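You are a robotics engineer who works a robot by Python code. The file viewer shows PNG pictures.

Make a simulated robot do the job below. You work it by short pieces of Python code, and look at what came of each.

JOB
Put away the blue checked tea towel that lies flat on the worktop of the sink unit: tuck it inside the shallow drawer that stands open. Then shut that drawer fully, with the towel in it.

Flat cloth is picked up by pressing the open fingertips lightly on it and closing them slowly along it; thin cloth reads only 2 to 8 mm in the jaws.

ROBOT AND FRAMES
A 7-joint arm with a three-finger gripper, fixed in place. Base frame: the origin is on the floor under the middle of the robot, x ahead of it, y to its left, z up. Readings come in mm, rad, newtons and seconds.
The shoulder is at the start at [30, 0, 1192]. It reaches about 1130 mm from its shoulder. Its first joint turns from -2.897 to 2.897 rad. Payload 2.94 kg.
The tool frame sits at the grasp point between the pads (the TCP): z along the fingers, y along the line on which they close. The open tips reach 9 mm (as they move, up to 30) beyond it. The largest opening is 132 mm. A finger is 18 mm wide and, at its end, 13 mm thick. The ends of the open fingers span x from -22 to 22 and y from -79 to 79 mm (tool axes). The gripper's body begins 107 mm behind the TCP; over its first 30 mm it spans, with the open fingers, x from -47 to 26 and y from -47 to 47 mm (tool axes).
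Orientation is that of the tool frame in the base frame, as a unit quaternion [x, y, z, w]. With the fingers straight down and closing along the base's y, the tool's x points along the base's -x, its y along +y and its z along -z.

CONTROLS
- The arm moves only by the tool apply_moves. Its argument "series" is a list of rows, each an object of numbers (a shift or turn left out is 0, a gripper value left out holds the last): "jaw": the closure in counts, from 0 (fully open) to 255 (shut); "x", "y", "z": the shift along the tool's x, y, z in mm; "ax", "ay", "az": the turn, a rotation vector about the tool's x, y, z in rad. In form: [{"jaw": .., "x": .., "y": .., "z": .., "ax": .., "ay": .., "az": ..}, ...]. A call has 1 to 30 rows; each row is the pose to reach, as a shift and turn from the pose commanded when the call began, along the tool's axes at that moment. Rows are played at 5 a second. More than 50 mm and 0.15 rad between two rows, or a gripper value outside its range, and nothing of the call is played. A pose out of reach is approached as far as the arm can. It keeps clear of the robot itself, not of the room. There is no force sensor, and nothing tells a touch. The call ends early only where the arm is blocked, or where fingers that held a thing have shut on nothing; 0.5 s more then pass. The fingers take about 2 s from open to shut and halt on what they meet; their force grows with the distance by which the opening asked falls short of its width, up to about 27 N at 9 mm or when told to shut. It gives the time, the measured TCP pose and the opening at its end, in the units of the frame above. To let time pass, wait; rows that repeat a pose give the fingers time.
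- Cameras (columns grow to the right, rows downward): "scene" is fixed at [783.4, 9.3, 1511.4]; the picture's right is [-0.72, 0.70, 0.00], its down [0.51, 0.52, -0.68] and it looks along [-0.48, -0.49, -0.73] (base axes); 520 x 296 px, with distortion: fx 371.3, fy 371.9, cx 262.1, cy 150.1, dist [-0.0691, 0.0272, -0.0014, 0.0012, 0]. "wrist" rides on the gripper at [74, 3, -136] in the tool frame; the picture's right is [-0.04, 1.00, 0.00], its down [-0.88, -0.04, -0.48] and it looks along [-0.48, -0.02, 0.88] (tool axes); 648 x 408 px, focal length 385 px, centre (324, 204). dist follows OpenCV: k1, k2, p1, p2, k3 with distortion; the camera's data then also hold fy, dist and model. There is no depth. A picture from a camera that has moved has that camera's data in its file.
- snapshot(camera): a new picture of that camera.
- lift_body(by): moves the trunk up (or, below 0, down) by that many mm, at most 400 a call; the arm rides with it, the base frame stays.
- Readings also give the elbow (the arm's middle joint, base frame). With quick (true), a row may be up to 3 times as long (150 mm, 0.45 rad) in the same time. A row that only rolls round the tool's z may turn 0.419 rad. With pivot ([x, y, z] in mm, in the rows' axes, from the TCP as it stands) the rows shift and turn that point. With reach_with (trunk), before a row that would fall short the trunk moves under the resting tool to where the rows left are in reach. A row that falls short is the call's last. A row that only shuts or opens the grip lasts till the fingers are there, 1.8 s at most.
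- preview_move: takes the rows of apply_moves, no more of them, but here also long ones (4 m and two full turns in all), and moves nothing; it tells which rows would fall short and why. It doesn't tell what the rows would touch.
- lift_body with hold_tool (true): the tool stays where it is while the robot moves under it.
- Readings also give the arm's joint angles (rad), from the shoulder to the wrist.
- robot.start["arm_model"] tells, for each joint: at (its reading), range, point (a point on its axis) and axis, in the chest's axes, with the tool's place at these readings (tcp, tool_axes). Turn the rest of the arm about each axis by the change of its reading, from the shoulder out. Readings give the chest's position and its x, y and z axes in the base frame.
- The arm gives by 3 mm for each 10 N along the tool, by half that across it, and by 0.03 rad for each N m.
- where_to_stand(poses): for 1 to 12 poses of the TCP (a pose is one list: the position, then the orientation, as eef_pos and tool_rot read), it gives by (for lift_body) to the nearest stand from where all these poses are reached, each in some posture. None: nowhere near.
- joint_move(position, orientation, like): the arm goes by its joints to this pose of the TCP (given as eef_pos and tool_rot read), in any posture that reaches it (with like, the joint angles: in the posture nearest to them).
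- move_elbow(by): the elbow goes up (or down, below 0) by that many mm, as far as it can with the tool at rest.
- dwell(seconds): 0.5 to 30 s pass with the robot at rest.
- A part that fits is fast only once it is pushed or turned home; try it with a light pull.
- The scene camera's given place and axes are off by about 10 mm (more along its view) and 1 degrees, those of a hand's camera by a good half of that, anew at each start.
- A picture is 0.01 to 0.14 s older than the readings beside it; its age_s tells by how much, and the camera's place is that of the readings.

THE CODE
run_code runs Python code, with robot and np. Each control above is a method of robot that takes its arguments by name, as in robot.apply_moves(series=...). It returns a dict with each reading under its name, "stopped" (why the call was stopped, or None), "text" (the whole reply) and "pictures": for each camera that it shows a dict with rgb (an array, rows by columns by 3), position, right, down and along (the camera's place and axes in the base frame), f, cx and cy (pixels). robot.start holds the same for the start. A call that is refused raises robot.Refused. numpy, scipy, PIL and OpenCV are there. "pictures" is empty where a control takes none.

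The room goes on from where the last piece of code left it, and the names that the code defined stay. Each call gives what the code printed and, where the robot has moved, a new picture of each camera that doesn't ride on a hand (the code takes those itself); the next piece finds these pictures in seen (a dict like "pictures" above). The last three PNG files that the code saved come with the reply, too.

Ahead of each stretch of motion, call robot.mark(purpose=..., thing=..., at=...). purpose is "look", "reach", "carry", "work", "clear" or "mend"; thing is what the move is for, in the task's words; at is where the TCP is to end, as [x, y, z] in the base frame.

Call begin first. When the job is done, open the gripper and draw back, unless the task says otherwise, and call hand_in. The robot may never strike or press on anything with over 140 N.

Request:
begin()

```text
The code runs in /workdir/runs/start0.
t: 0.0
eef_pos: [167.0, -643.3, 950.7]
tool_rot: [0.0, 1.0, 0.001, -0.001]
finger_gap: 131.8
joint angles: [1.361, 0.592, 0.326, 1.424, 0.0, 0.798, -1.361]
elbow: [98.7, -320.7, 1480.9]
trunk travel left (down, up): [-256.0, 284.0]
chest position: [1.5, -5.3, 1190.5]
chest axes: [[1.0, 0.0, -0.0016], [0.0, 1.0, 0.0043], [0.0016, -0.0043, 1.0]]
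at 0 s; pictures: scene
```

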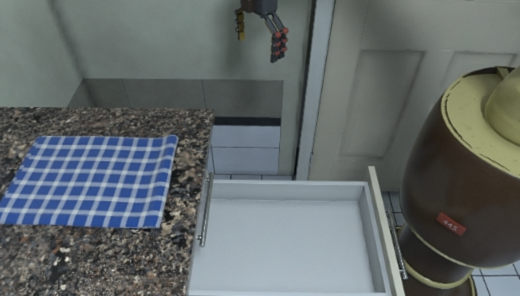

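```python
from PIL import Image
s=robot.start
print({k:v for k,v in s.items() if k!='pictures'})
def save(p,name,k=3):
    im=Image.fromarray(p['rgb']); im.resize((im.width*k,im.height*k),Image.BICUBIC).save(name)
sc=s['pictures']['scene']
print({k:v for k,v in sc.items() if k!='rgb'})
save(sc,'s0.png')
r=robot.snapshot(camera='wrist'); w=r['pictures']['wrist']
print({k:v for k,v in w.items() if k!='rgb'})
save(w,'w0.png',2)
```

```text
{'stopped': None, 'text': 't: 0.0\neef_pos: [167.0, -643.3, 950.7]\ntool_rot: [0.0, 1.0, 0.001, -0.001]\nfinger_gap: 131.8\njoint angles: [1.361, 0.592, 0.326, 1.424, 0.0, 0.798, -1.361]\nelbow: [98.7, -320.7, 1480.9]\ntrunk travel left (down, up): [-256.0, 284.0]\nchest position: [1.5, -5.3, 1190.5]\nchest axes: [[1.0, 0.0, -0.0016], [0.0, 1.0, 0.0043], [0.0016, -0.0043, 1.0]]', 't': 0.0, 'eef_pos': [167.0, -643.3, 950.7], 'tool_rot': [0.0, 1.0, 0.001, -0.001], 'finger_gap': 131.8, 'joint angles': [1.361, 0.592, 0.326, 1.424, 0.0, 0.798, -1.361], 'elbow': [98.7, -320.7, 1480.9], 'trunk travel left (down, up)': [-256.0, 284.0], 'chest position': [1.5, -5.3, 1190.5], 'chest axes': [[1.0, 0.0, -0.0016], [0.0, 1.0, 0.0043], [0.0016, -0.0043, 1.0]], 'arm_model': {'at': [1.36205, 0.59149, 0.3262, 1.42384, -0.00017, 0.79674, -1.36205], 'range': [[-2.86234, 2.86234], [-1.46608, 2.05949], [-0.45379, 1.65806], [0.03491, 2.56563], [-2.86234, 2.86234], [-2.00713, 2.00713], [-3.00197, 3.00197]], 'point': [[28.4, 4.4, -176.9], [28.1, 5.1, 1.1], [53.6, -116.1, 187.3], [95.5, -314.0, 291.1], [121.2, -435.4, 229.4], [163.3, -633.2, 34.8], [163.4, -633.7, -35.2]], 'axis': [[0.0016, -0.0043, -1.0], [0.9783, 0.2072, 0.0007], [0.9783, 0.2072, 0.0007], [0.9783, 0.2072, 0.0007], [0.1497, -0.7048, -0.6934], [0.9783, 0.2073, 0.0005], [0.0021, -0.0075, -1.0]], 'slides':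 [False, False, False, False, False, False, False], 'tcp': [163.8, -635.2, -233.2], 'tool_axes': [[-1.0, -0.0001, -0.0021], [-0.0001, 1.0, -0.0075], [0.0021, -0.0075, -1.0]]}}
{'position': array([ 783.4,    9.3, 1511.4]), 'right': array([-0.7156,  0.6985,  0.    ]), 'down': array([ 0.5118,  0.5243, -0.6806]), 'along': array([-0.4754, -0.487 , -0.7327]), 'f': 371.3, 'cx': 262.1, 'cy': 150.1, 'fy': 371.9, 'dist': array([-0.0691,  0.0272, -0.0014,  0.0012,  0.    ]), 'model': 'radial', 'age_s': 0.093}
{'position': array([  92.1, -641.3, 1087.8]), 'right': array([4.170e-02, 9.992e-01, 5.000e-04]), 'down': array([ 0.8794, -0.0369,  0.4746]), 'along': array([ 0.4743, -0.0193, -0.8801]), 'f': 384.6, 'cx': 324.0, 'cy': 204.0, 'age_s': 0.092}
at 0 s; pictures: s0.png, w0.png
```

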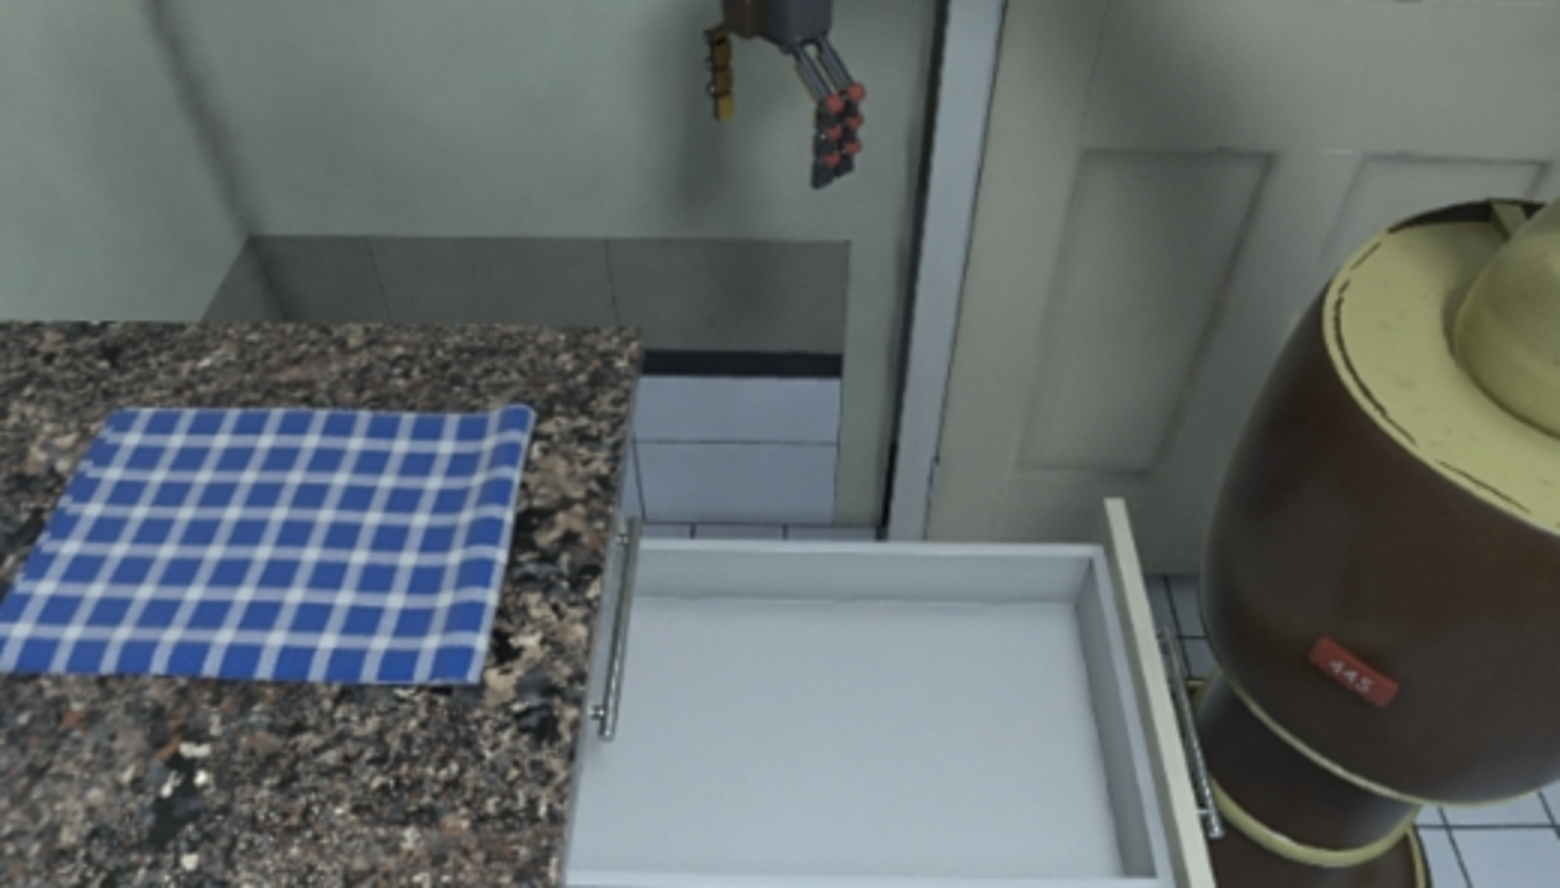

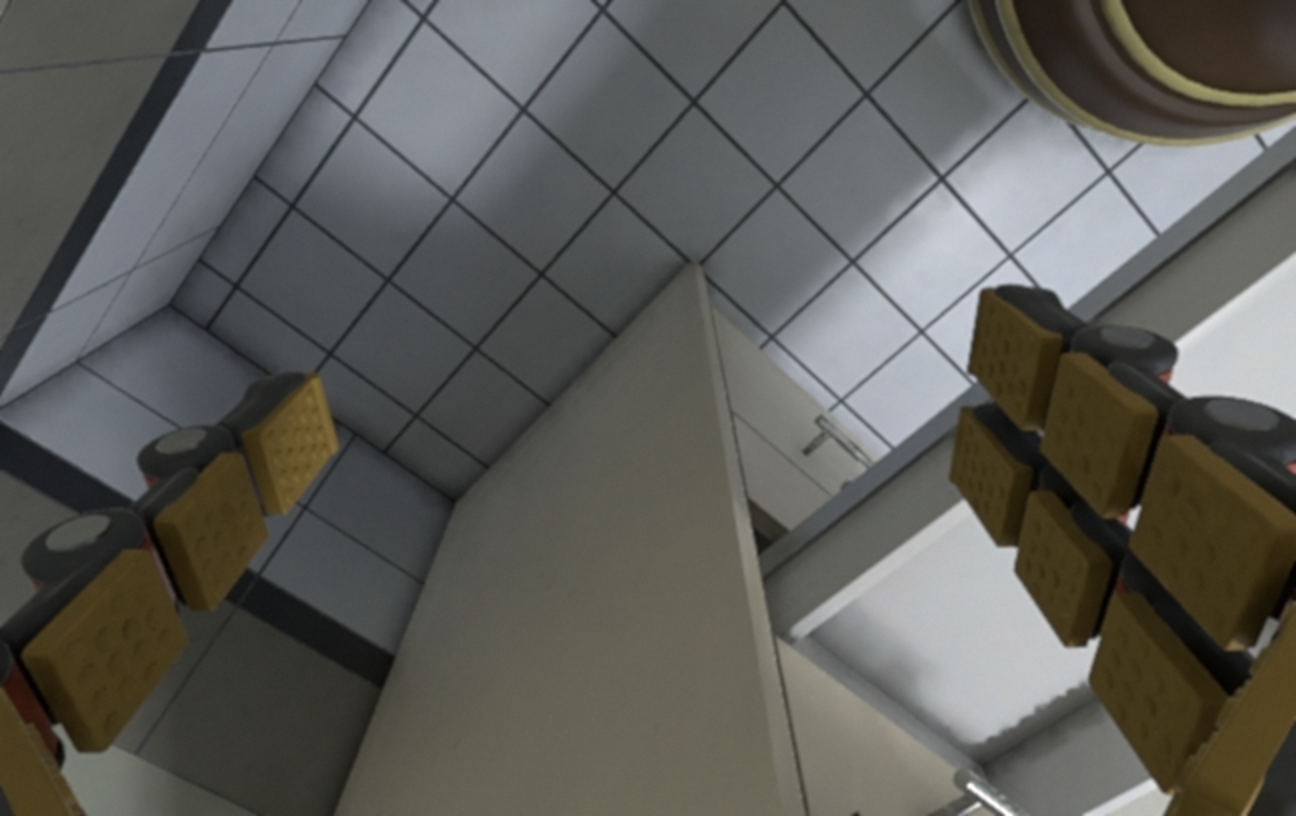

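```python
import cv2
from scipy.spatial.transform import Rotation as Rot
np.set_printoptions(precision=3,suppress=True)
def ray(p,u,v):
    fx=p['f']; fy=p.get('fy',fx)
    if 'dist' in p:
        K=np.array([[fx,0,p['cx']],[0,fy,p['cy']],[0,0,1.]])
        x,y=cv2.undistortPoints(np.array([[[u,v]]],float),K,np.array(p['dist'],float))[0,0]
    else: x,y=(u-p['cx'])/fx,(v-p['cy'])/fy
    d=np.array(p['along'])+x*np.array(p['right'])+y*np.array(p['down'])
    return np.array(p['position'],float),d/np.linalg.norm(d)
def onz(p,u,v,z):
    o,d=ray(p,u,v); return o+d*(z-o[2])/d[2]
def proj(p,X):
    d=np.array(X,float)-p['position']; c=np.array([d@p['right'],d@p['down'],d@p['along']])
    fx=p['f']; fy=p.get('fy',fx)
    K=np.array([[fx,0,p['cx']],[0,fy,p['cy']],[0,0,1.]])
    return cv2.projectPoints(c[None],np.zeros(3),np.zeros(3),K,np.array(p.get('dist',np.zeros(5)),float))[0][0,0]
def tri(*obs):
    A=np.zeros((3,3));b=np.zeros(3);rs=[ray(*o) for o in obs]
    for o,d in rs:
        M=np.eye(3)-np.outer(d,d);A+=M;b+=M@o
    X=np.linalg.solve(A,b)
    return X,[np.linalg.norm(np.cross(X-o,d)) for o,d in rs]
def crop(p,box,name,k=8):
    im=Image.fromarray(p['rgb']).crop(box); im.resize((im.width*k,im.height*k),Image.BICUBIC).save(name)
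print('handle end',tri((sc,634/3,520/3),(w,962/2,778/2)))
print('floor corner',onz(w,695/2,262/2,0), onz(w,455/2,500/2,0))
for z in (850,900,950):
    print(z,[onz(sc,a/3,b/3,z) for a,b in [(642,328),(563,885),(0,322),(118,409),(533,408),(480,682),(0,670)]])
crop(sc,(170,150,300,296),'c1.png');crop(sc,(330,150,460,296),'c2.png');crop(w,(350,230,648,408),'c3.png',5)
```

```text
handle end (array([ 473.728, -485.516,  815.131]), [np.float64(1.0014092103421792), np.float64(1.0014092103423002)])
floor corner [ 439.616 -586.63     0.   ] [  843.778 -1003.815     0.   ]
850 [array([ 342.434, -629.263,  850.   ]), array([ 699.375, -269.181,  850.   ]), array([  769.271, -1063.328,   850.   ]), array([ 732.487, -866.151,  850.   ]), array([ 473.299, -614.307,  850.   ]), array([ 655.48, -422.06,  850.  ]), array([ 898.86 , -666.025,  850.   ])]
900 [array([ 375.77, -580.99,  900.  ]), array([ 705.727, -248.129,  900.   ]), array([ 770.339, -982.24 ,  900.   ]), array([ 736.336, -799.969,  900.   ]), array([ 496.742, -567.164,  900.   ]), array([ 665.15 , -389.451,  900.   ]), array([ 890.131, -614.972,  900.   ])]
950 [array([ 409.106, -532.716,  950.   ]), array([ 712.079, -227.076,  950.   ]), array([ 771.407, -901.152,  950.   ]), array([ 740.185, -733.787,  950.   ]), array([ 520.184, -520.021,  950.   ]), array([ 674.821, -356.841,  950.   ]), array([ 881.403, -563.919,  950.   ])]
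at 0 s; pictures: c1.png, c2.png, c3.png
```

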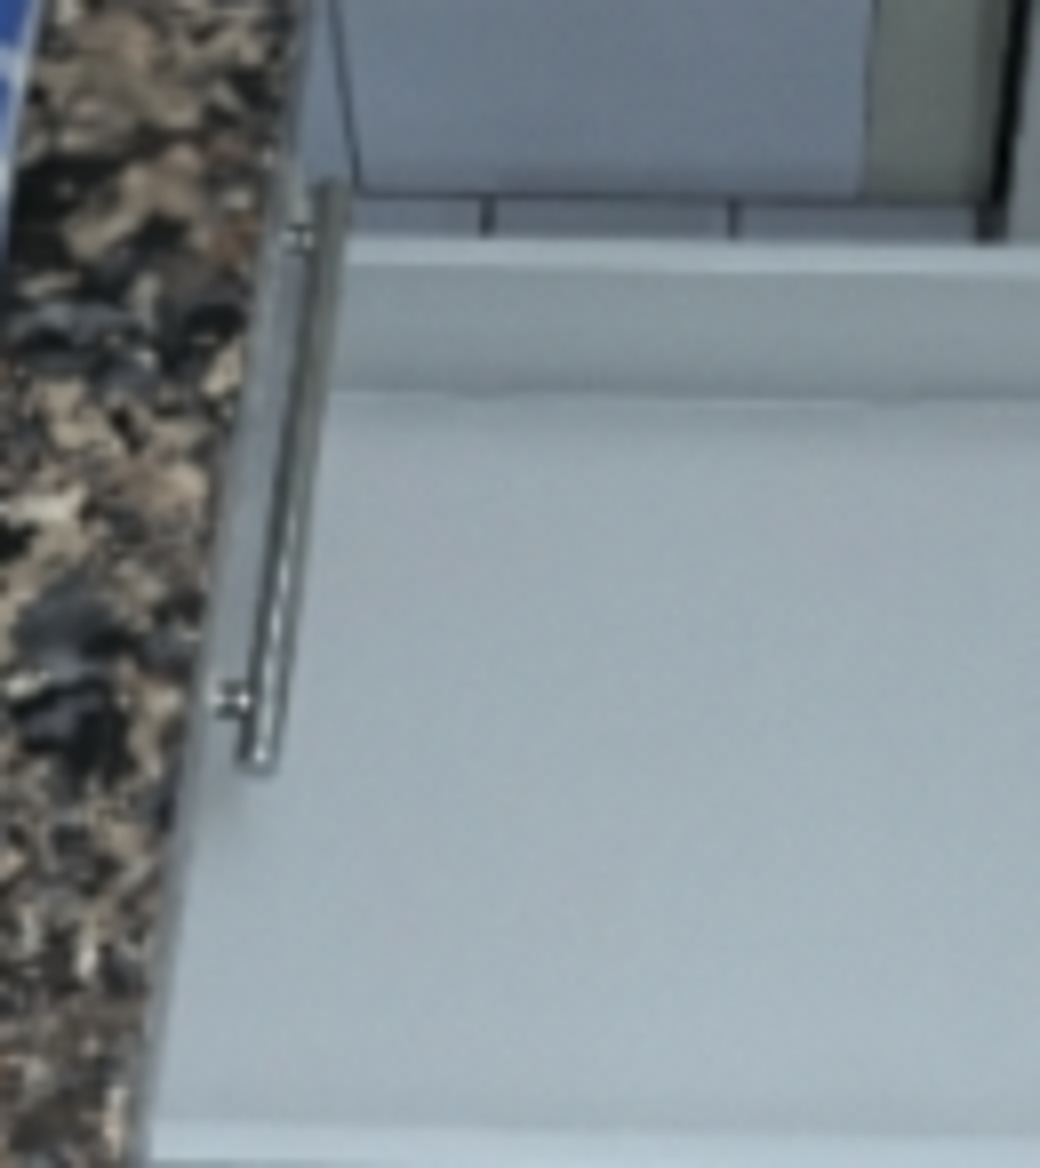

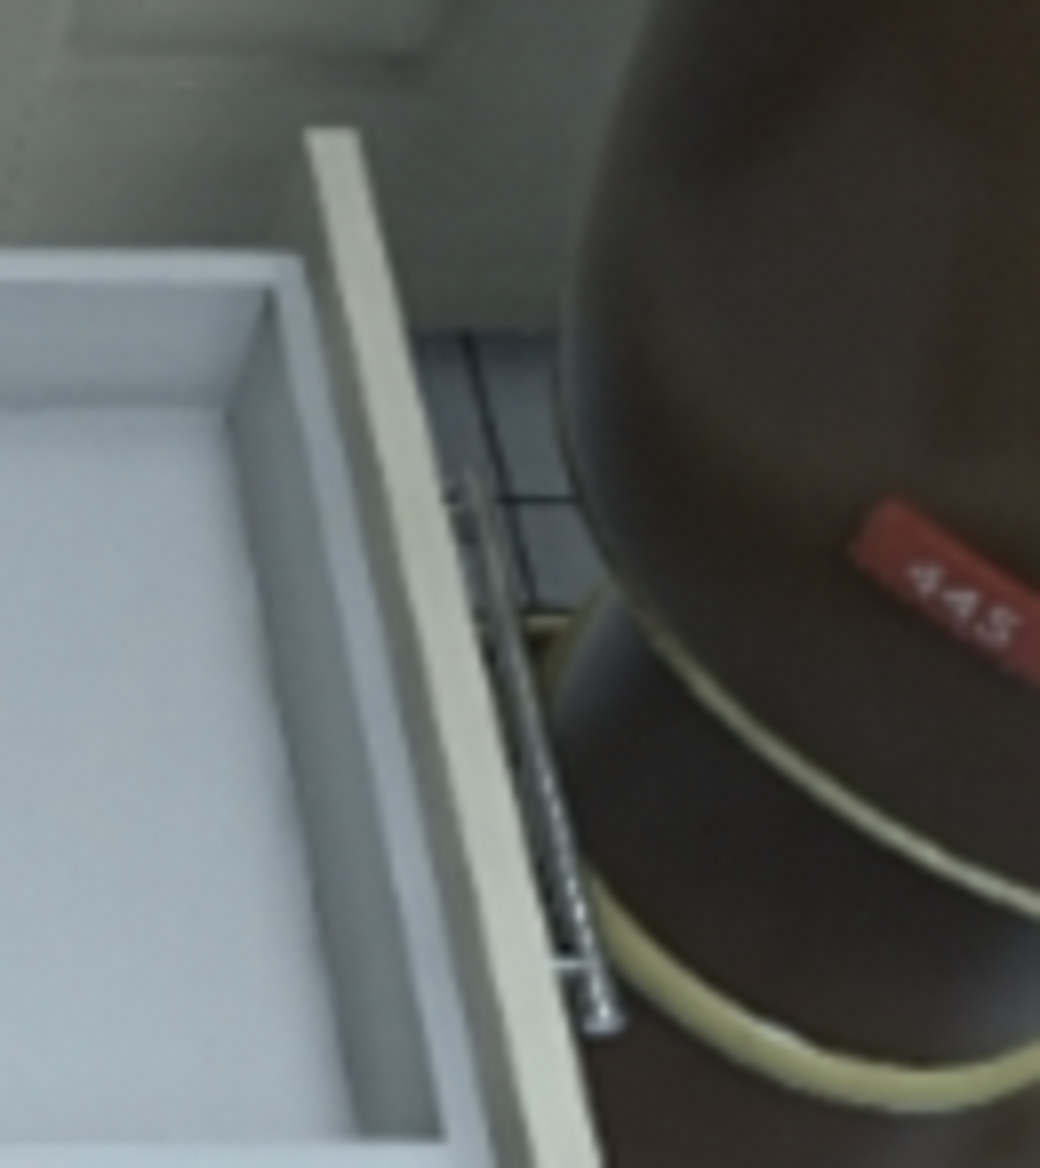

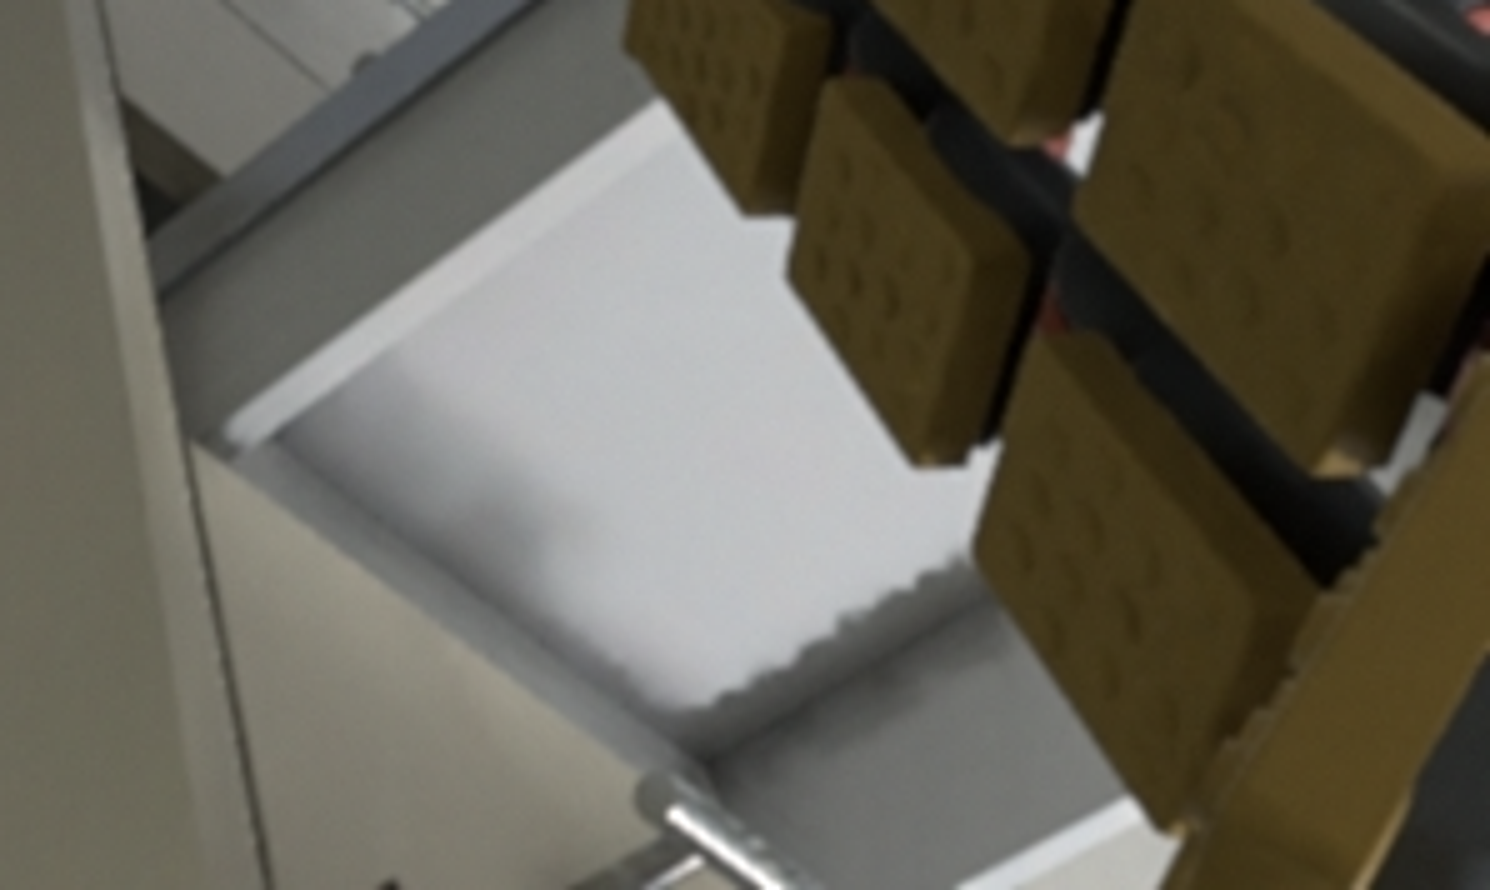

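```python
U=np.array([-1,1,0])/2**.5; V=np.array([1,1,0])/2**.5; Z=np.array([0,0,1.])
def uvz(X): return np.array([X@U,X@V,X[2]])
def xyz(u,v,z): return u*U+v*V+z*Z
def lineU(a,b):
    # both rays hit one line that runs along U -> (v,z)
    (o1,d1),(o2,d2)=ray(*a),ray(*b)
    o1,d1,o2,d2=[uvz(q) for q in (o1,d1,o2,d2)]
    t=np.linalg.solve(np.array([d1[1:],-d2[1:]]).T,(o2-o1)[1:])
    return o1+t[0]*d1,o2+t[1]*d2
print('far wall top outer',lineU((sc,170+600/8,150+240/8),(w,350+450/5,230+250/5)))
print('near wall top inner',lineU((sc,170+600/8,150+1128/8),(w,350+1040/5,230+843/5)))
print('back near bottom corner',[uvz(onz(w,350+705/5,230+765/5,z)) for z in (600,620,640,660)])
print('far wall bottom',[uvz(onz(sc,330+225/8,150+408/8,z)) for z in (600,620,640,660)])
for z in (690,710,730):
    print(z,'rim inner front far, near',uvz(onz(sc,330+272/8,150+287/8,z)),uvz(onz(sc,330+443/8,150+1138/8,z)))
for z in (720,740,760):
    print(z,'front top far',uvz(onz(sc,330+305/8,150+130/8,z)),uvz(onz(sc,330+357/8,150+130/8,z)),uvz(onz(sc,330+603/8,150+1165/8,z)))
for z in (640,660,680):
    print(z,'handle',uvz(onz(sc,330+470/8,150+470/8,z)),uvz(onz(sc,330+605/8,150+1025/8,z)))
print('top handle',uvz(onz(sc,170+333/8,150+182/8,815)),uvz(onz(sc,170+257/8,150+765/8,815)))
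for z in (900,920,940):
    print(z,[uvz(onz(sc,a/3,b/3,z)) for a,b in [(642,328),(563,885),(0,322),(118,409),(533,408),(480,682),(0,670)]])
print(uvz(np.array(s['eef_pos'])))
crop(sc,(0,120,200,240),'c1.png',7)
```

```text
far wall top outer (array([-601.873,  -70.979,  710.599]), array([-649.508,  -70.979,  710.599]))
near wall top inner (array([-588.813,  239.639,  712.73 ]), array([-673.935,  239.639,  712.73 ]))
back near bottom corner [array([-782.549,  291.619,  600.   ]), array([-771.727,  263.74 ,  620.   ]), array([-760.905,  235.861,  640.   ]), array([-750.082,  207.983,  660.   ])]
far wall bottom [array([-268.423,  -82.118,  600.   ]), array([-274.544,  -68.016,  620.   ]), array([-280.666,  -53.913,  640.   ]), array([-286.787,  -39.811,  660.   ])]
690 rim inner front far, near [-271.273  -69.887  690.   ] [-273.55   231.527  690.   ]
710 rim inner front far, near [-277.995  -54.538  710.   ] [-280.218  239.538  710.   ]
730 rim inner front far, near [-284.718  -39.188  730.   ] [-286.885  247.548  730.   ]
720 front top far [-257.726 -116.122  720.   ] [-239.289 -116.287  720.   ] [-241.43  251.18  720.  ]
740 front top far [-265.046  -99.022  740.   ] [-247.074  -99.183  740.   ] [-249.161  258.998  740.   ]
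760 front top far [-272.366  -81.922  760.   ] [-254.86   -82.079  760.   ] [-256.893  266.816  760.   ]
640 handle [-198.045  -27.848  640.   ] [-199.469  176.215  640.   ]
660 handle [-206.063  -14.344  660.   ] [-207.454  185.036  660.   ]
680 handle [-214.08   -0.84  680.  ] [-215.439  193.856  680.   ]
top handle [-676.797   -9.849  815.   ] [-676.657  185.943  815.   ]
900 [array([-676.531, -145.112,  900.   ]), array([-674.478,  323.571,  900.   ]), array([-1239.261,  -149.837,   900.   ]), array([-1086.331,   -44.996,   900.   ]), array([-752.295,  -49.796,  900.   ]), array([-745.716,  194.949,  900.   ]), array([-1064.269,   194.567,   900.   ])]
920 [array([-672.306, -122.03 ,  920.   ]), array([-670.32 ,  331.322,  920.   ]), array([-1216.628,  -126.599,   920.   ]), array([-1068.701,   -25.188,   920.   ]), array([-745.591,  -29.831,  920.   ]), array([-739.227,  206.908,  920.   ]), array([-1047.36 ,   206.538,   920.   ])]
940 [array([-668.081,  -98.947,  940.   ]), array([-666.162,  339.073,  940.   ]), array([-1193.995,  -103.362,   940.   ]), array([-1051.071,    -5.38 ,   940.   ]), array([-738.888,   -9.867,  940.   ]), array([-732.739,  218.866,  940.   ]), array([-1030.451,   218.509,   940.   ])]
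[-572.969 -336.795  950.7  ]
at 0 s; pictures: c1.png
```

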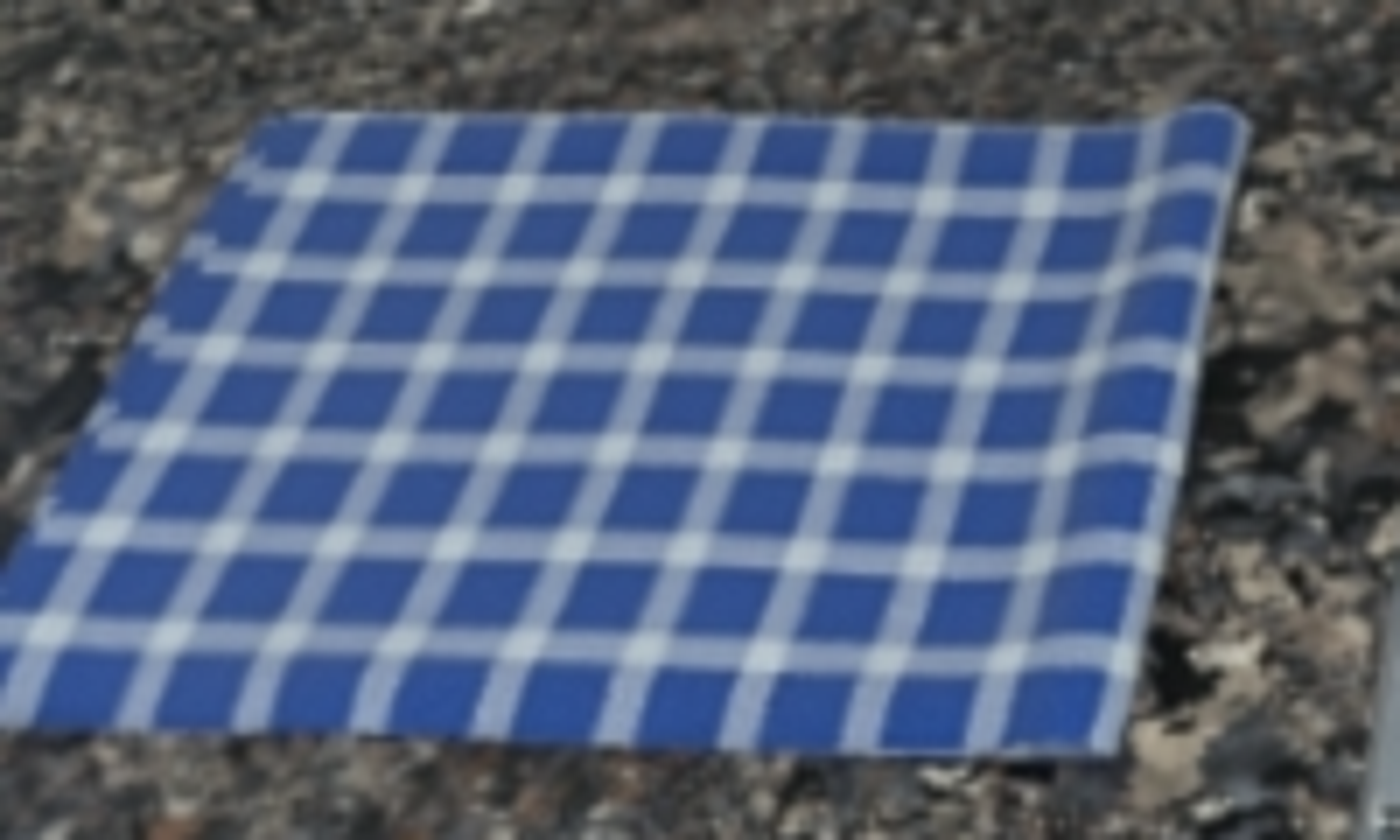

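```python
from scipy.spatial.transform import Slerp
from scipy.interpolate import PchipInterpolator
cmd={'p':np.array(s['eef_pos']),'R':Rot.from_quat(s['tool_rot'])}
def frame(y,z):
    z=np.array(z,float);z/=np.linalg.norm(z);y=np.array(y,float);y=y-z*(y@z);y/=np.linalg.norm(y)
    return Rot.from_matrix(np.array([np.cross(y,z),y,z]).T)
def rows_of(poses):
    out=[]
    for q in poses:
        d=cmd['R'].inv().apply(q[0]-cmd['p']); a=(cmd['R'].inv()*q[1]).as_rotvec()
        r=dict(zip(['x','y','z','ax','ay','az'],map(float,[*d,*a])))
        if len(q)>2 and q[2] is not None: r['jaw']=float(q[2])
        out.append(r)
    return out
def prev(poses): print(robot.preview_move(series=rows_of(poses))['text'])
RU=frame(U,-Z); RV=frame(V,-Z)
prev([(xyz(-775,85,1060),RU),(xyz(-775,85,940),RU),(xyz(-700,90,1230),RU),(xyz(-580,92,1200),RU),(xyz(-580,92,930),RU),(xyz(-370,92,680),RU)])
for nm,R in [('RU',RU),('RV',RV),('-RV',frame(-V,-Z)),('-RU',frame(-U,-Z))]:
    for v in (92,-60,240):
        print(nm,v); prev([(xyz(-400,92,850),R),(xyz(-240,v,800),R),(xyz(-240,v,730),R),(xyz(-500,v,730),R)])
```

```text
every row is in reach
RU 92
would fall short: row 2, 3 (row 2: the arm would meet the robot's body; short by 5.0 mm and 0.0 rad; another posture of the arm reaches the last pose; with reach_with the robot looks for a place from which the rows are in reach)
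RU -60
would fall short: row 2, 3 (row 2: the arm would meet the robot's body; short by 29.0 mm and 0.0 rad; another posture of the arm reaches the last pose; with reach_with the robot looks for a place from which the rows are in reach)
RU 240
every row is in reach
RV 92
would fall short: row 2, 3 (row 2: the arm would meet the robot's body; short by 11.0 mm and 0.0 rad; another posture of the arm reaches the last pose; with reach_with the robot looks for a place from which the rows are in reach)
RV -60
would fall short: row 2, 3 (row 2: the arm would meet the robot's body; short by 43.0 mm and 0.0 rad; another posture of the arm reaches the last pose; with reach_with the robot looks for a place from which the rows are in reach)
RV 240
every row is in reach
-RV 92
every row is in reach
-RV -60
would fall short: row 4 (row 4: the arm can't take that pose from this posture; short by 45.0 mm and 0.0 rad; another posture of the arm reaches the last pose; with reach_with the robot looks for a place from which the rows are in reach)
-RV 240
every row is in reach
-RU 92
every row is in reach
-RU -60
would fall short: row 2, 3 (row 2: the arm would meet the robot's body; short by 29.0 mm and 0.0 rad; another posture of the arm reaches the last pose; with reach_with the robot looks for a place from which the rows are in reach)
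-RU 240
every row is in reach
at 0 s; pictures: scene
```

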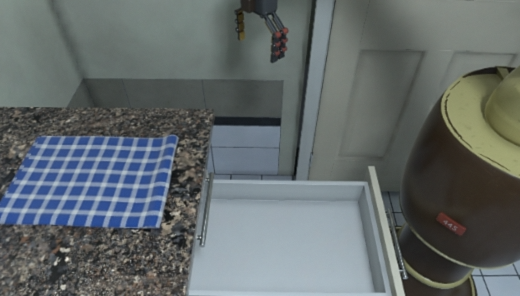

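```python
cmd['jaw']=0
def path(wps,step=40,astep=0.11,n=None):
    P=[cmd['p']]+[q[0] for q in wps]; Rs=[cmd['R']]+[q[1] for q in wps]
    J=[cmd['jaw']]
    for q in wps: J.append(q[2] if len(q)>2 and q[2] is not None else J[-1])
    d=[max(np.linalg.norm(P[i+1]-P[i])/step,(Rs[i].inv()*Rs[i+1]).magnitude()/astep,1e-3) for i in range(len(wps))]
    T=np.r_[0,np.cumsum(d)]
    n=n or int(np.ceil(T[-1]))+1
    wgt=np.ones(n)
    if n>=4: wgt[0]=wgt[-1]=0.5
    tt=np.minimum(np.cumsum(wgt)/wgt.sum()*T[-1],T[-1])
    f=PchipInterpolator(T,np.array([uvz(p) for p in P])); sl=Slerp(T,Rot.concatenate(Rs))
    return [(xyz(*f(t)),sl(t),float(np.interp(t,T,J))) for t in tt]
def go(poses,**k):
    r=robot.apply_moves(series=rows_of(poses),**k)
    cmd['p'],cmd['R']=poses[-1][0],poses[-1][1]
    if len(poses[-1])>2 and poses[-1][2] is not None: cmd['jaw']=poses[-1][2]
    print(r['text']); print('stopped',r['stopped'],'uvz',uvz(np.array(r['eef_pos'])),'cmd',uvz(cmd['p']),'rot err',(Rot.from_quat(r['tool_rot'])*cmd['R'].inv()).as_rotvec())
    return r
def wrist(name):
    p=robot.snapshot(camera='wrist')['pictures']['wrist']; save(p,name,2); return p
tgt=xyz(-775,75,1070)
robot.mark(purpose='reach',thing='blue checked tea towel',at=list(map(float,tgt)))
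r1=go(path([(xyz(-640,-200,1035),frame([-0.26,0.966,0],-Z),30),(tgt,RU,90)]))
w1=wrist('w1.png')
```

```text
t: 4.0
eef_pos: [601.3, -493.8, 1070.5]
tool_rot: [-0.38, 0.925, -0.001, 0.002]
finger_gap: 85.1
joint angles: [0.716, 0.737, 0.157, 1.077, 0.003, 1.162, -1.497]
elbow: [293.0, -232.2, 1464.5]
joints allow a turn about the tool's z of: [4.363, -1.396]
trunk travel left (down, up): [-256.0, 284.0]
chest position: [6.1, -3.6, 1190.7]
chest axes: [[1.0, 0.0001, -0.0048], [-0.0001, 1.0, 0.0029], [0.0048, -0.0029, 1.0]]
stopped None uvz [-774.353   76.014 1070.5  ] cmd [-775.   75. 1070.] rot err [-0.    -0.004 -0.006]
at 4 s; pictures: scene, w1.png
```

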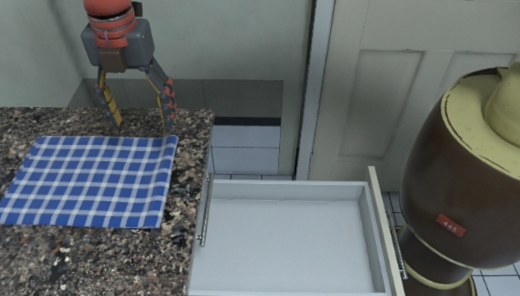

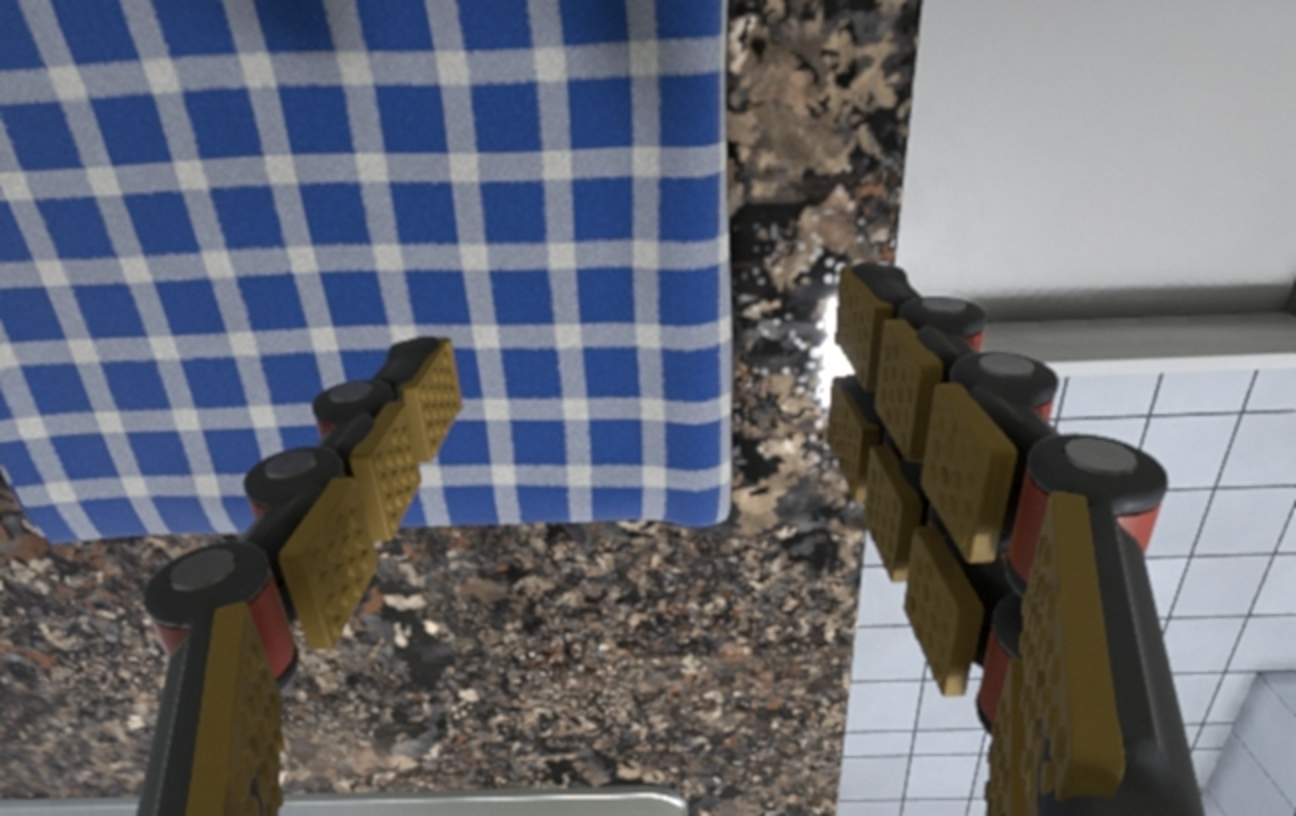

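```python
sc1=seen['scene']
pairs=[((1042,202),(549,64)),((937,201),(452,68)),((832,196),(357,70)),((727,191),(260,73)),((622,189),(161,77)),((517,188),(67,83)),((1143,195),(643,60)),
((885,662),(580,475)),((765,660),(503,476)),((1010,660),(654,476)),((288,641),(208,485)),((170,635),(134,488)),((50,630),(62,491)),((1118,750),(728,520))]
for a,b in pairs:
    X,e=tri((sc,a[0]/7,120+a[1]/7),(w1,b[0]/2,b[1]/2)); print(uvz(X),np.round(e,1))
X,e=tri((sc,193/3,750/3),(w1,405/2,602/2)); print('spot',uvz(X),e)
X,e=tri((sc,200/3,778/3),(w1,408/2,629/2)); print('spot',uvz(X),e)
def tooltip(p,r,u,v,x):
    R=Rot.from_quat(r['tool_rot']);o,d=ray(p,u,v);o=R.inv().apply(o-np.array(r['eef_pos']));d=R.inv().apply(d)
    return o+d*(x-o[0])/d[0]
print('open',tooltip(w,s,320/2,375/2,9),tooltip(w,s,339/2,445/2,-9),tooltip(w,s,980/2,290/2,22),tooltip(w,s,950/2,470/2,-22))
print('85',tooltip(w1,r1,451/2,340/2,9),tooltip(w1,r1,463/2,405/2,-9),tooltip(w1,r1,841/2,268/2,22),tooltip(w1,r1,828/2,437/2,-22))
print(proj(sc1,r1['eef_pos']))
crop(sc1,(70,40,210,160),'c1.png',8); crop(w1,(150,110,500,300),'c2.png',4)
```

```text
[-801.754   19.637  929.136] [2.9 2.9]
[-834.232   19.549  929.515] [2.4 2.4]
[-866.216   18.878  930.814] [1.4 1.4]
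[-898.607   18.346  932.019] [0.6 0.6]
[-931.943   18.041  932.044] [0.2 0.2]
[-964.822   18.406  931.932] [0.7 0.7]
[-770.207   19.39   931.811] [3.5 3.5]
[-808.071  184.214  925.272] [1.5 1.5]
[-841.677  183.665  924.436] [1.7 1.7]
[-774.698  184.417  927.285] [2.7 2.7]
[-973.38   182.168  925.969] [0.1 0.1]
[-1006.398   181.866   926.792] [0.6 0.6]
[-1039.607   181.998   927.295] [1.5 1.5]
[-741.701  210.511  925.394] [3.7 3.7]
spot [-902.079  257.679  920.798] [np.float64(0.4391849031767872), np.float64(0.4391849031767233)]
spot [-898.576  273.715  919.532] [np.float64(6.0239068098146715), np.float64(6.0239068098147746)]
open [  9.    -67.834   4.491] [ -9.    -68.914   6.648] [22.    63.799  4.064] [-22.     65.824   8.195]
85 [  9.    -43.138  22.079] [ -9.    -43.945  25.131] [22.    42.168 21.96 ] [-22.     43.255  26.009]
[137.82 117.99]
at 4 s; pictures: c1.png, c2.png
```

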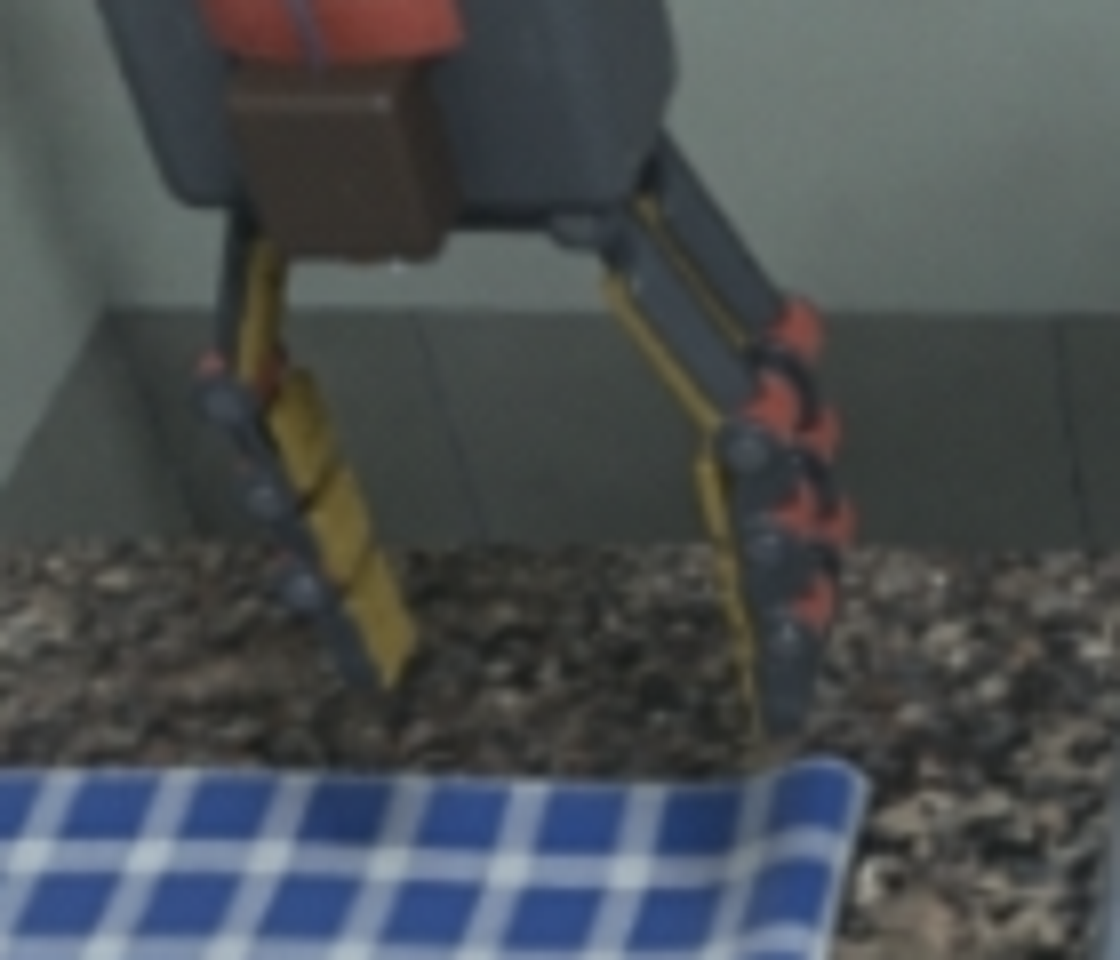

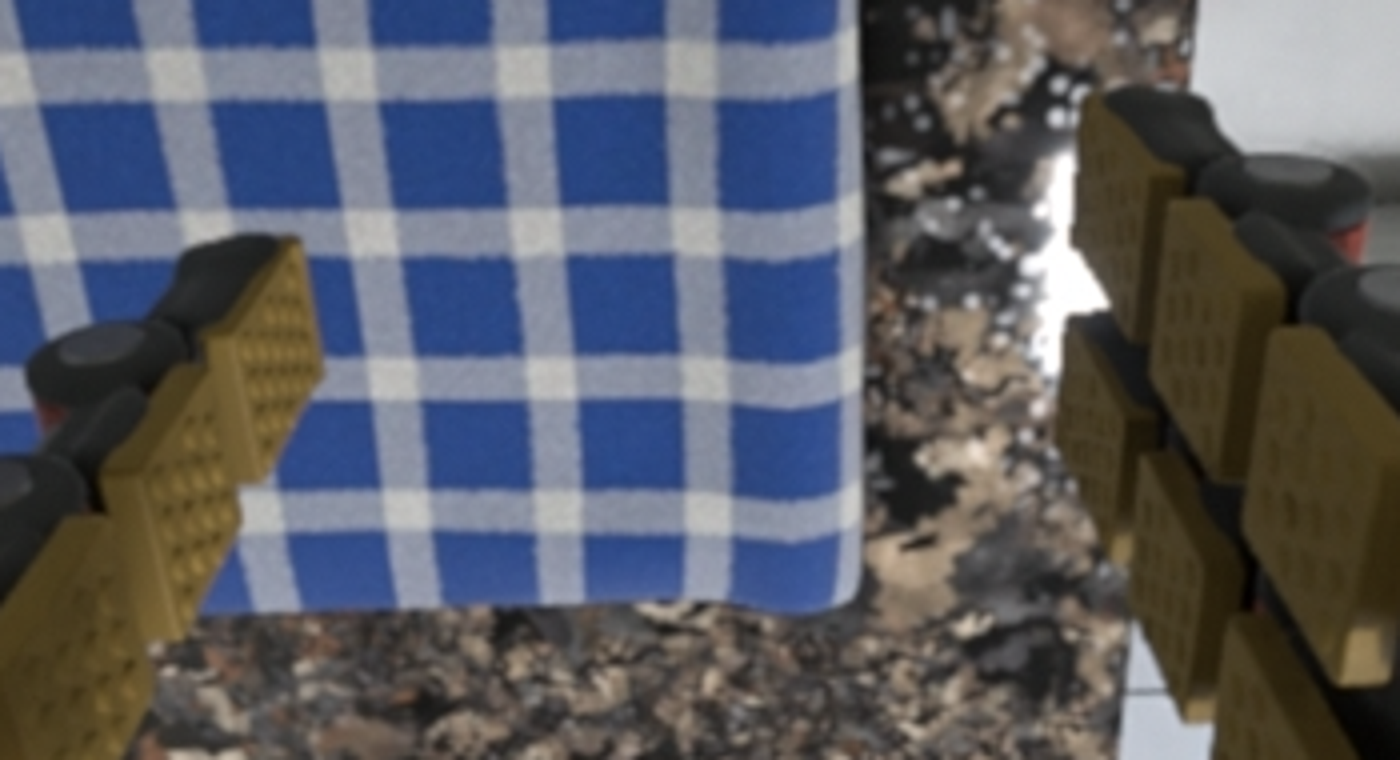

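```python
tgt=xyz(-772,97,990)
robot.mark(purpose='reach',thing='blue checked tea towel',at=list(map(float,tgt)))
r2=go(path([(tgt,RU,90)],step=30))
w2=wrist('w2.png')
sift=cv2.SIFT_create(contrastThreshold=0.02)
def feats(p):
    g=cv2.cvtColor(p['rgb'],cv2.COLOR_RGB2GRAY); return sift.detectAndCompute(g,None)
def stereo(a,b):
    (k1,d1),(k2,d2)=feats(a),feats(b); out=[]
    for m,n in cv2.BFMatcher().knnMatch(d1,d2,k=2):
        if m.distance<0.7*n.distance:
            p,q=np.array(k1[m.queryIdx].pt)+.25,np.array(k2[m.trainIdx].pt)+.25
            X,e=tri((a,*p),(b,*q)); out.append([*uvz(X),e[0],*p,*q])
    return np.array(out)
M=stereo(w1,w2); M=M[(M[:,3]<2)&(abs(M[:,2]-925)<40)]
print(len(M),np.percentile(M[:,2],[10,25,50,75,90])); print(M[::max(1,len(M)//30),:4])
```

```text
t: 5.3
eef_pos: [613.8, -476.5, 991.8]
tool_rot: [-0.38, 0.925, -0.001, 0.002]
finger_gap: 85.1
joint angles: [0.686, 0.78, 0.216, 1.103, 0.003, 1.031, -1.468]
elbow: [314.5, -231.6, 1436.8]
joints allow a turn about the tool's z of: [4.363, -1.396]
trunk travel left (down, up): [-256.0, 284.0]
chest position: [6.6, -3.6, 1190.7]
chest axes: [[1.0, 0.0, -0.0053], [0.0, 1.0, 0.0029], [0.0053, -0.0029, 1.0]]
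stopped None uvz [-770.959   97.086  991.8  ] cmd [-772.   97.  990.] rot err [-0.    -0.004 -0.006]
737 [902.416 915.893 918.884 920.775 924.426]
[[-1051.43    313.057   920.205     0.631]
 [ -917.578   289.734   920.617     0.521]
 [ -886.871   231.365   921.15      0.352]
 [ -889.673   314.503   920.498     0.498]
 [ -867.424   245.607   920.719     0.455]
 [ -863.922   298.078   921.248     0.625]
 [ -846.812   249.697   921.168     0.524]
 [ -844.636   320.513   920.038     0.504]
 [ -827.893   261.015   920.996     0.594]
 [ -822.142   301.558   920.766     0.712]
 [ -813.917   323.344   918.704     0.784]
 [ -793.057   167.924   926.738     0.55 ]
 [ -794.549   271.979   920.233     0.603]
 [ -790.239   304.818   919.372     0.646]
 [ -777.883   185.92    927.272     0.587]
 [ -772.82    297.071   918.522     0.681]
 [ -762.563   318.364   918.723     0.653]
 [ -751.654    50.338   926.241     0.386]
 [ -743.714   245.266   916.528     0.402]
 [ -739.338   195.095   916.549     0.659]
 [ -734.018   312.091   917.821     0.768]
 [ -730.235    98.948   888.848     0.237]
 [ -728.724   254.667   917.259     0.714]
 [ -723.747   219.753   916.053     0.604]
 [ -720.013   162.72    912.589     0.551]
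 [ -713.695   228.114   914.322     0.603]
 [ -710.113    84.832   895.855     0.003]
 [ -704.983    90.505   897.016     0.203]
 [ -689.236   311.794   917.107     0.687]
 [ -696.428    65.014   898.786     0.127]
 [ -685.229    95.962   901.09      0.168]]
at 5 s; pictures: scene, w2.png
```

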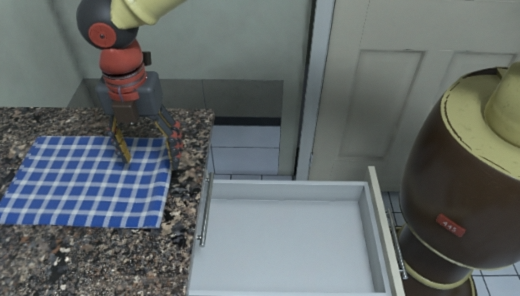

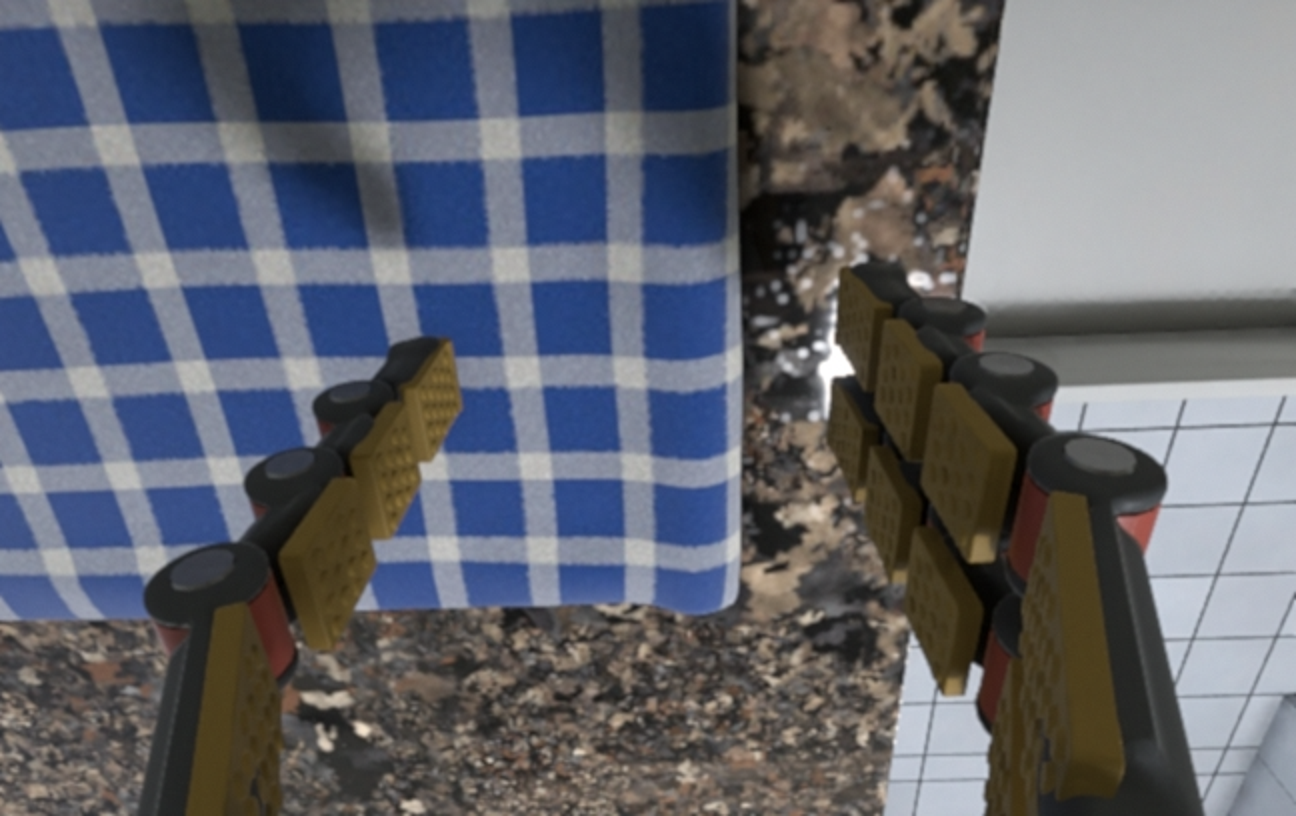

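```python
def tip(g): return 30-(53.6-np.sqrt(53.6**2-(g/2-23.5)**2))
def gap(j): return 132*(1-j/255)
ug=-778
robot.mark(purpose='reach',thing='blue checked tea towel',at=list(map(float,xyz(ug,97,944))))
ps=[(xyz(-775,97,972),RU,90),(xyz(ug,97,957),RU,90),(xyz(ug,97,949),RU,90),(xyz(ug,97,917.5+tip(gap(90))),RU,90)]
r3=go(ps); w3=wrist('w3.png')
```

```text
t: 6.8
eef_pos: [617.6, -479.3, 946.5]
tool_rot: [-0.38, 0.925, -0.001, 0.002]
finger_gap: 85.1
joint angles: [0.688, 0.838, 0.236, 1.079, 0.003, 0.979, -1.47]
elbow: [326.4, -245.2, 1411.2]
joints allow a turn about the tool's z of: [4.363, -1.396]
trunk travel left (down, up): [-256.0, 284.0]
chest position: [6.5, -3.7, 1190.7]
chest axes: [[1.0, 0.0, -0.0052], [0.0, 1.0, 0.003], [0.0052, -0.003, 1.0]]
stopped None uvz [-775.625   97.793  946.5  ] cmd [-778.      97.     943.941] rot err [-0.    -0.004 -0.006]
at 7 s; pictures: scene, w3.png
```

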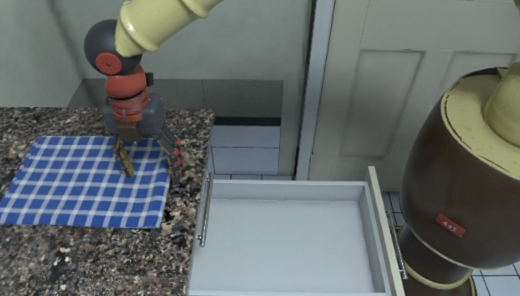

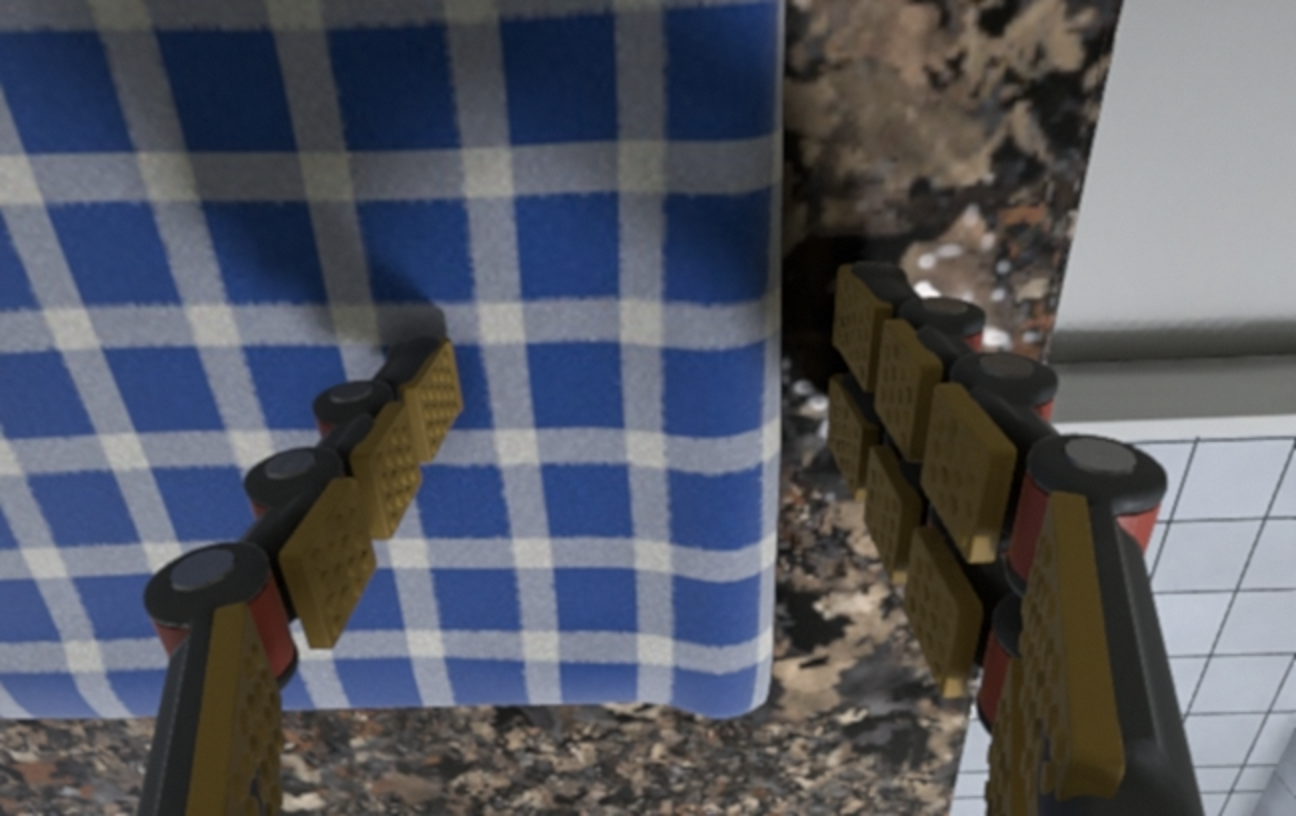

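```python
js=np.linspace(90,255,15)[1:]
ps=[(xyz(ug,97,916.5+tip(gap(max(90,j-20)))),RU,j) for j in js]+[(xyz(ug,97,917+tip(5)),RU,255)]*2
r4=go(ps); w4=wrist('w4.png')
```

```text
t: 17.2
eef_pos: [616.4, -481.3, 945.4]
tool_rot: [-0.383, 0.924, 0.001, 0.0]
finger_gap: 2.1
joint angles: [0.688, 0.845, 0.234, 1.072, 0.003, 0.988, -1.475]
elbow: [329.3, -244.3, 1408.7]
joints allow a turn about the tool's z of: [4.363, -1.396]
trunk travel left (down, up): [-256.0, 284.0]
chest position: [6.5, -3.7, 1190.7]
chest axes: [[1.0, 0.0, -0.0052], [0.0, 1.0, 0.003], [0.0052, -0.003, 1.0]]
stopped None uvz [-776.191   95.53   945.4  ] cmd [-778.      97.     942.715] rot err [0.002 0.001 0.   ]
at 17 s; pictures: scene, w4.png
```

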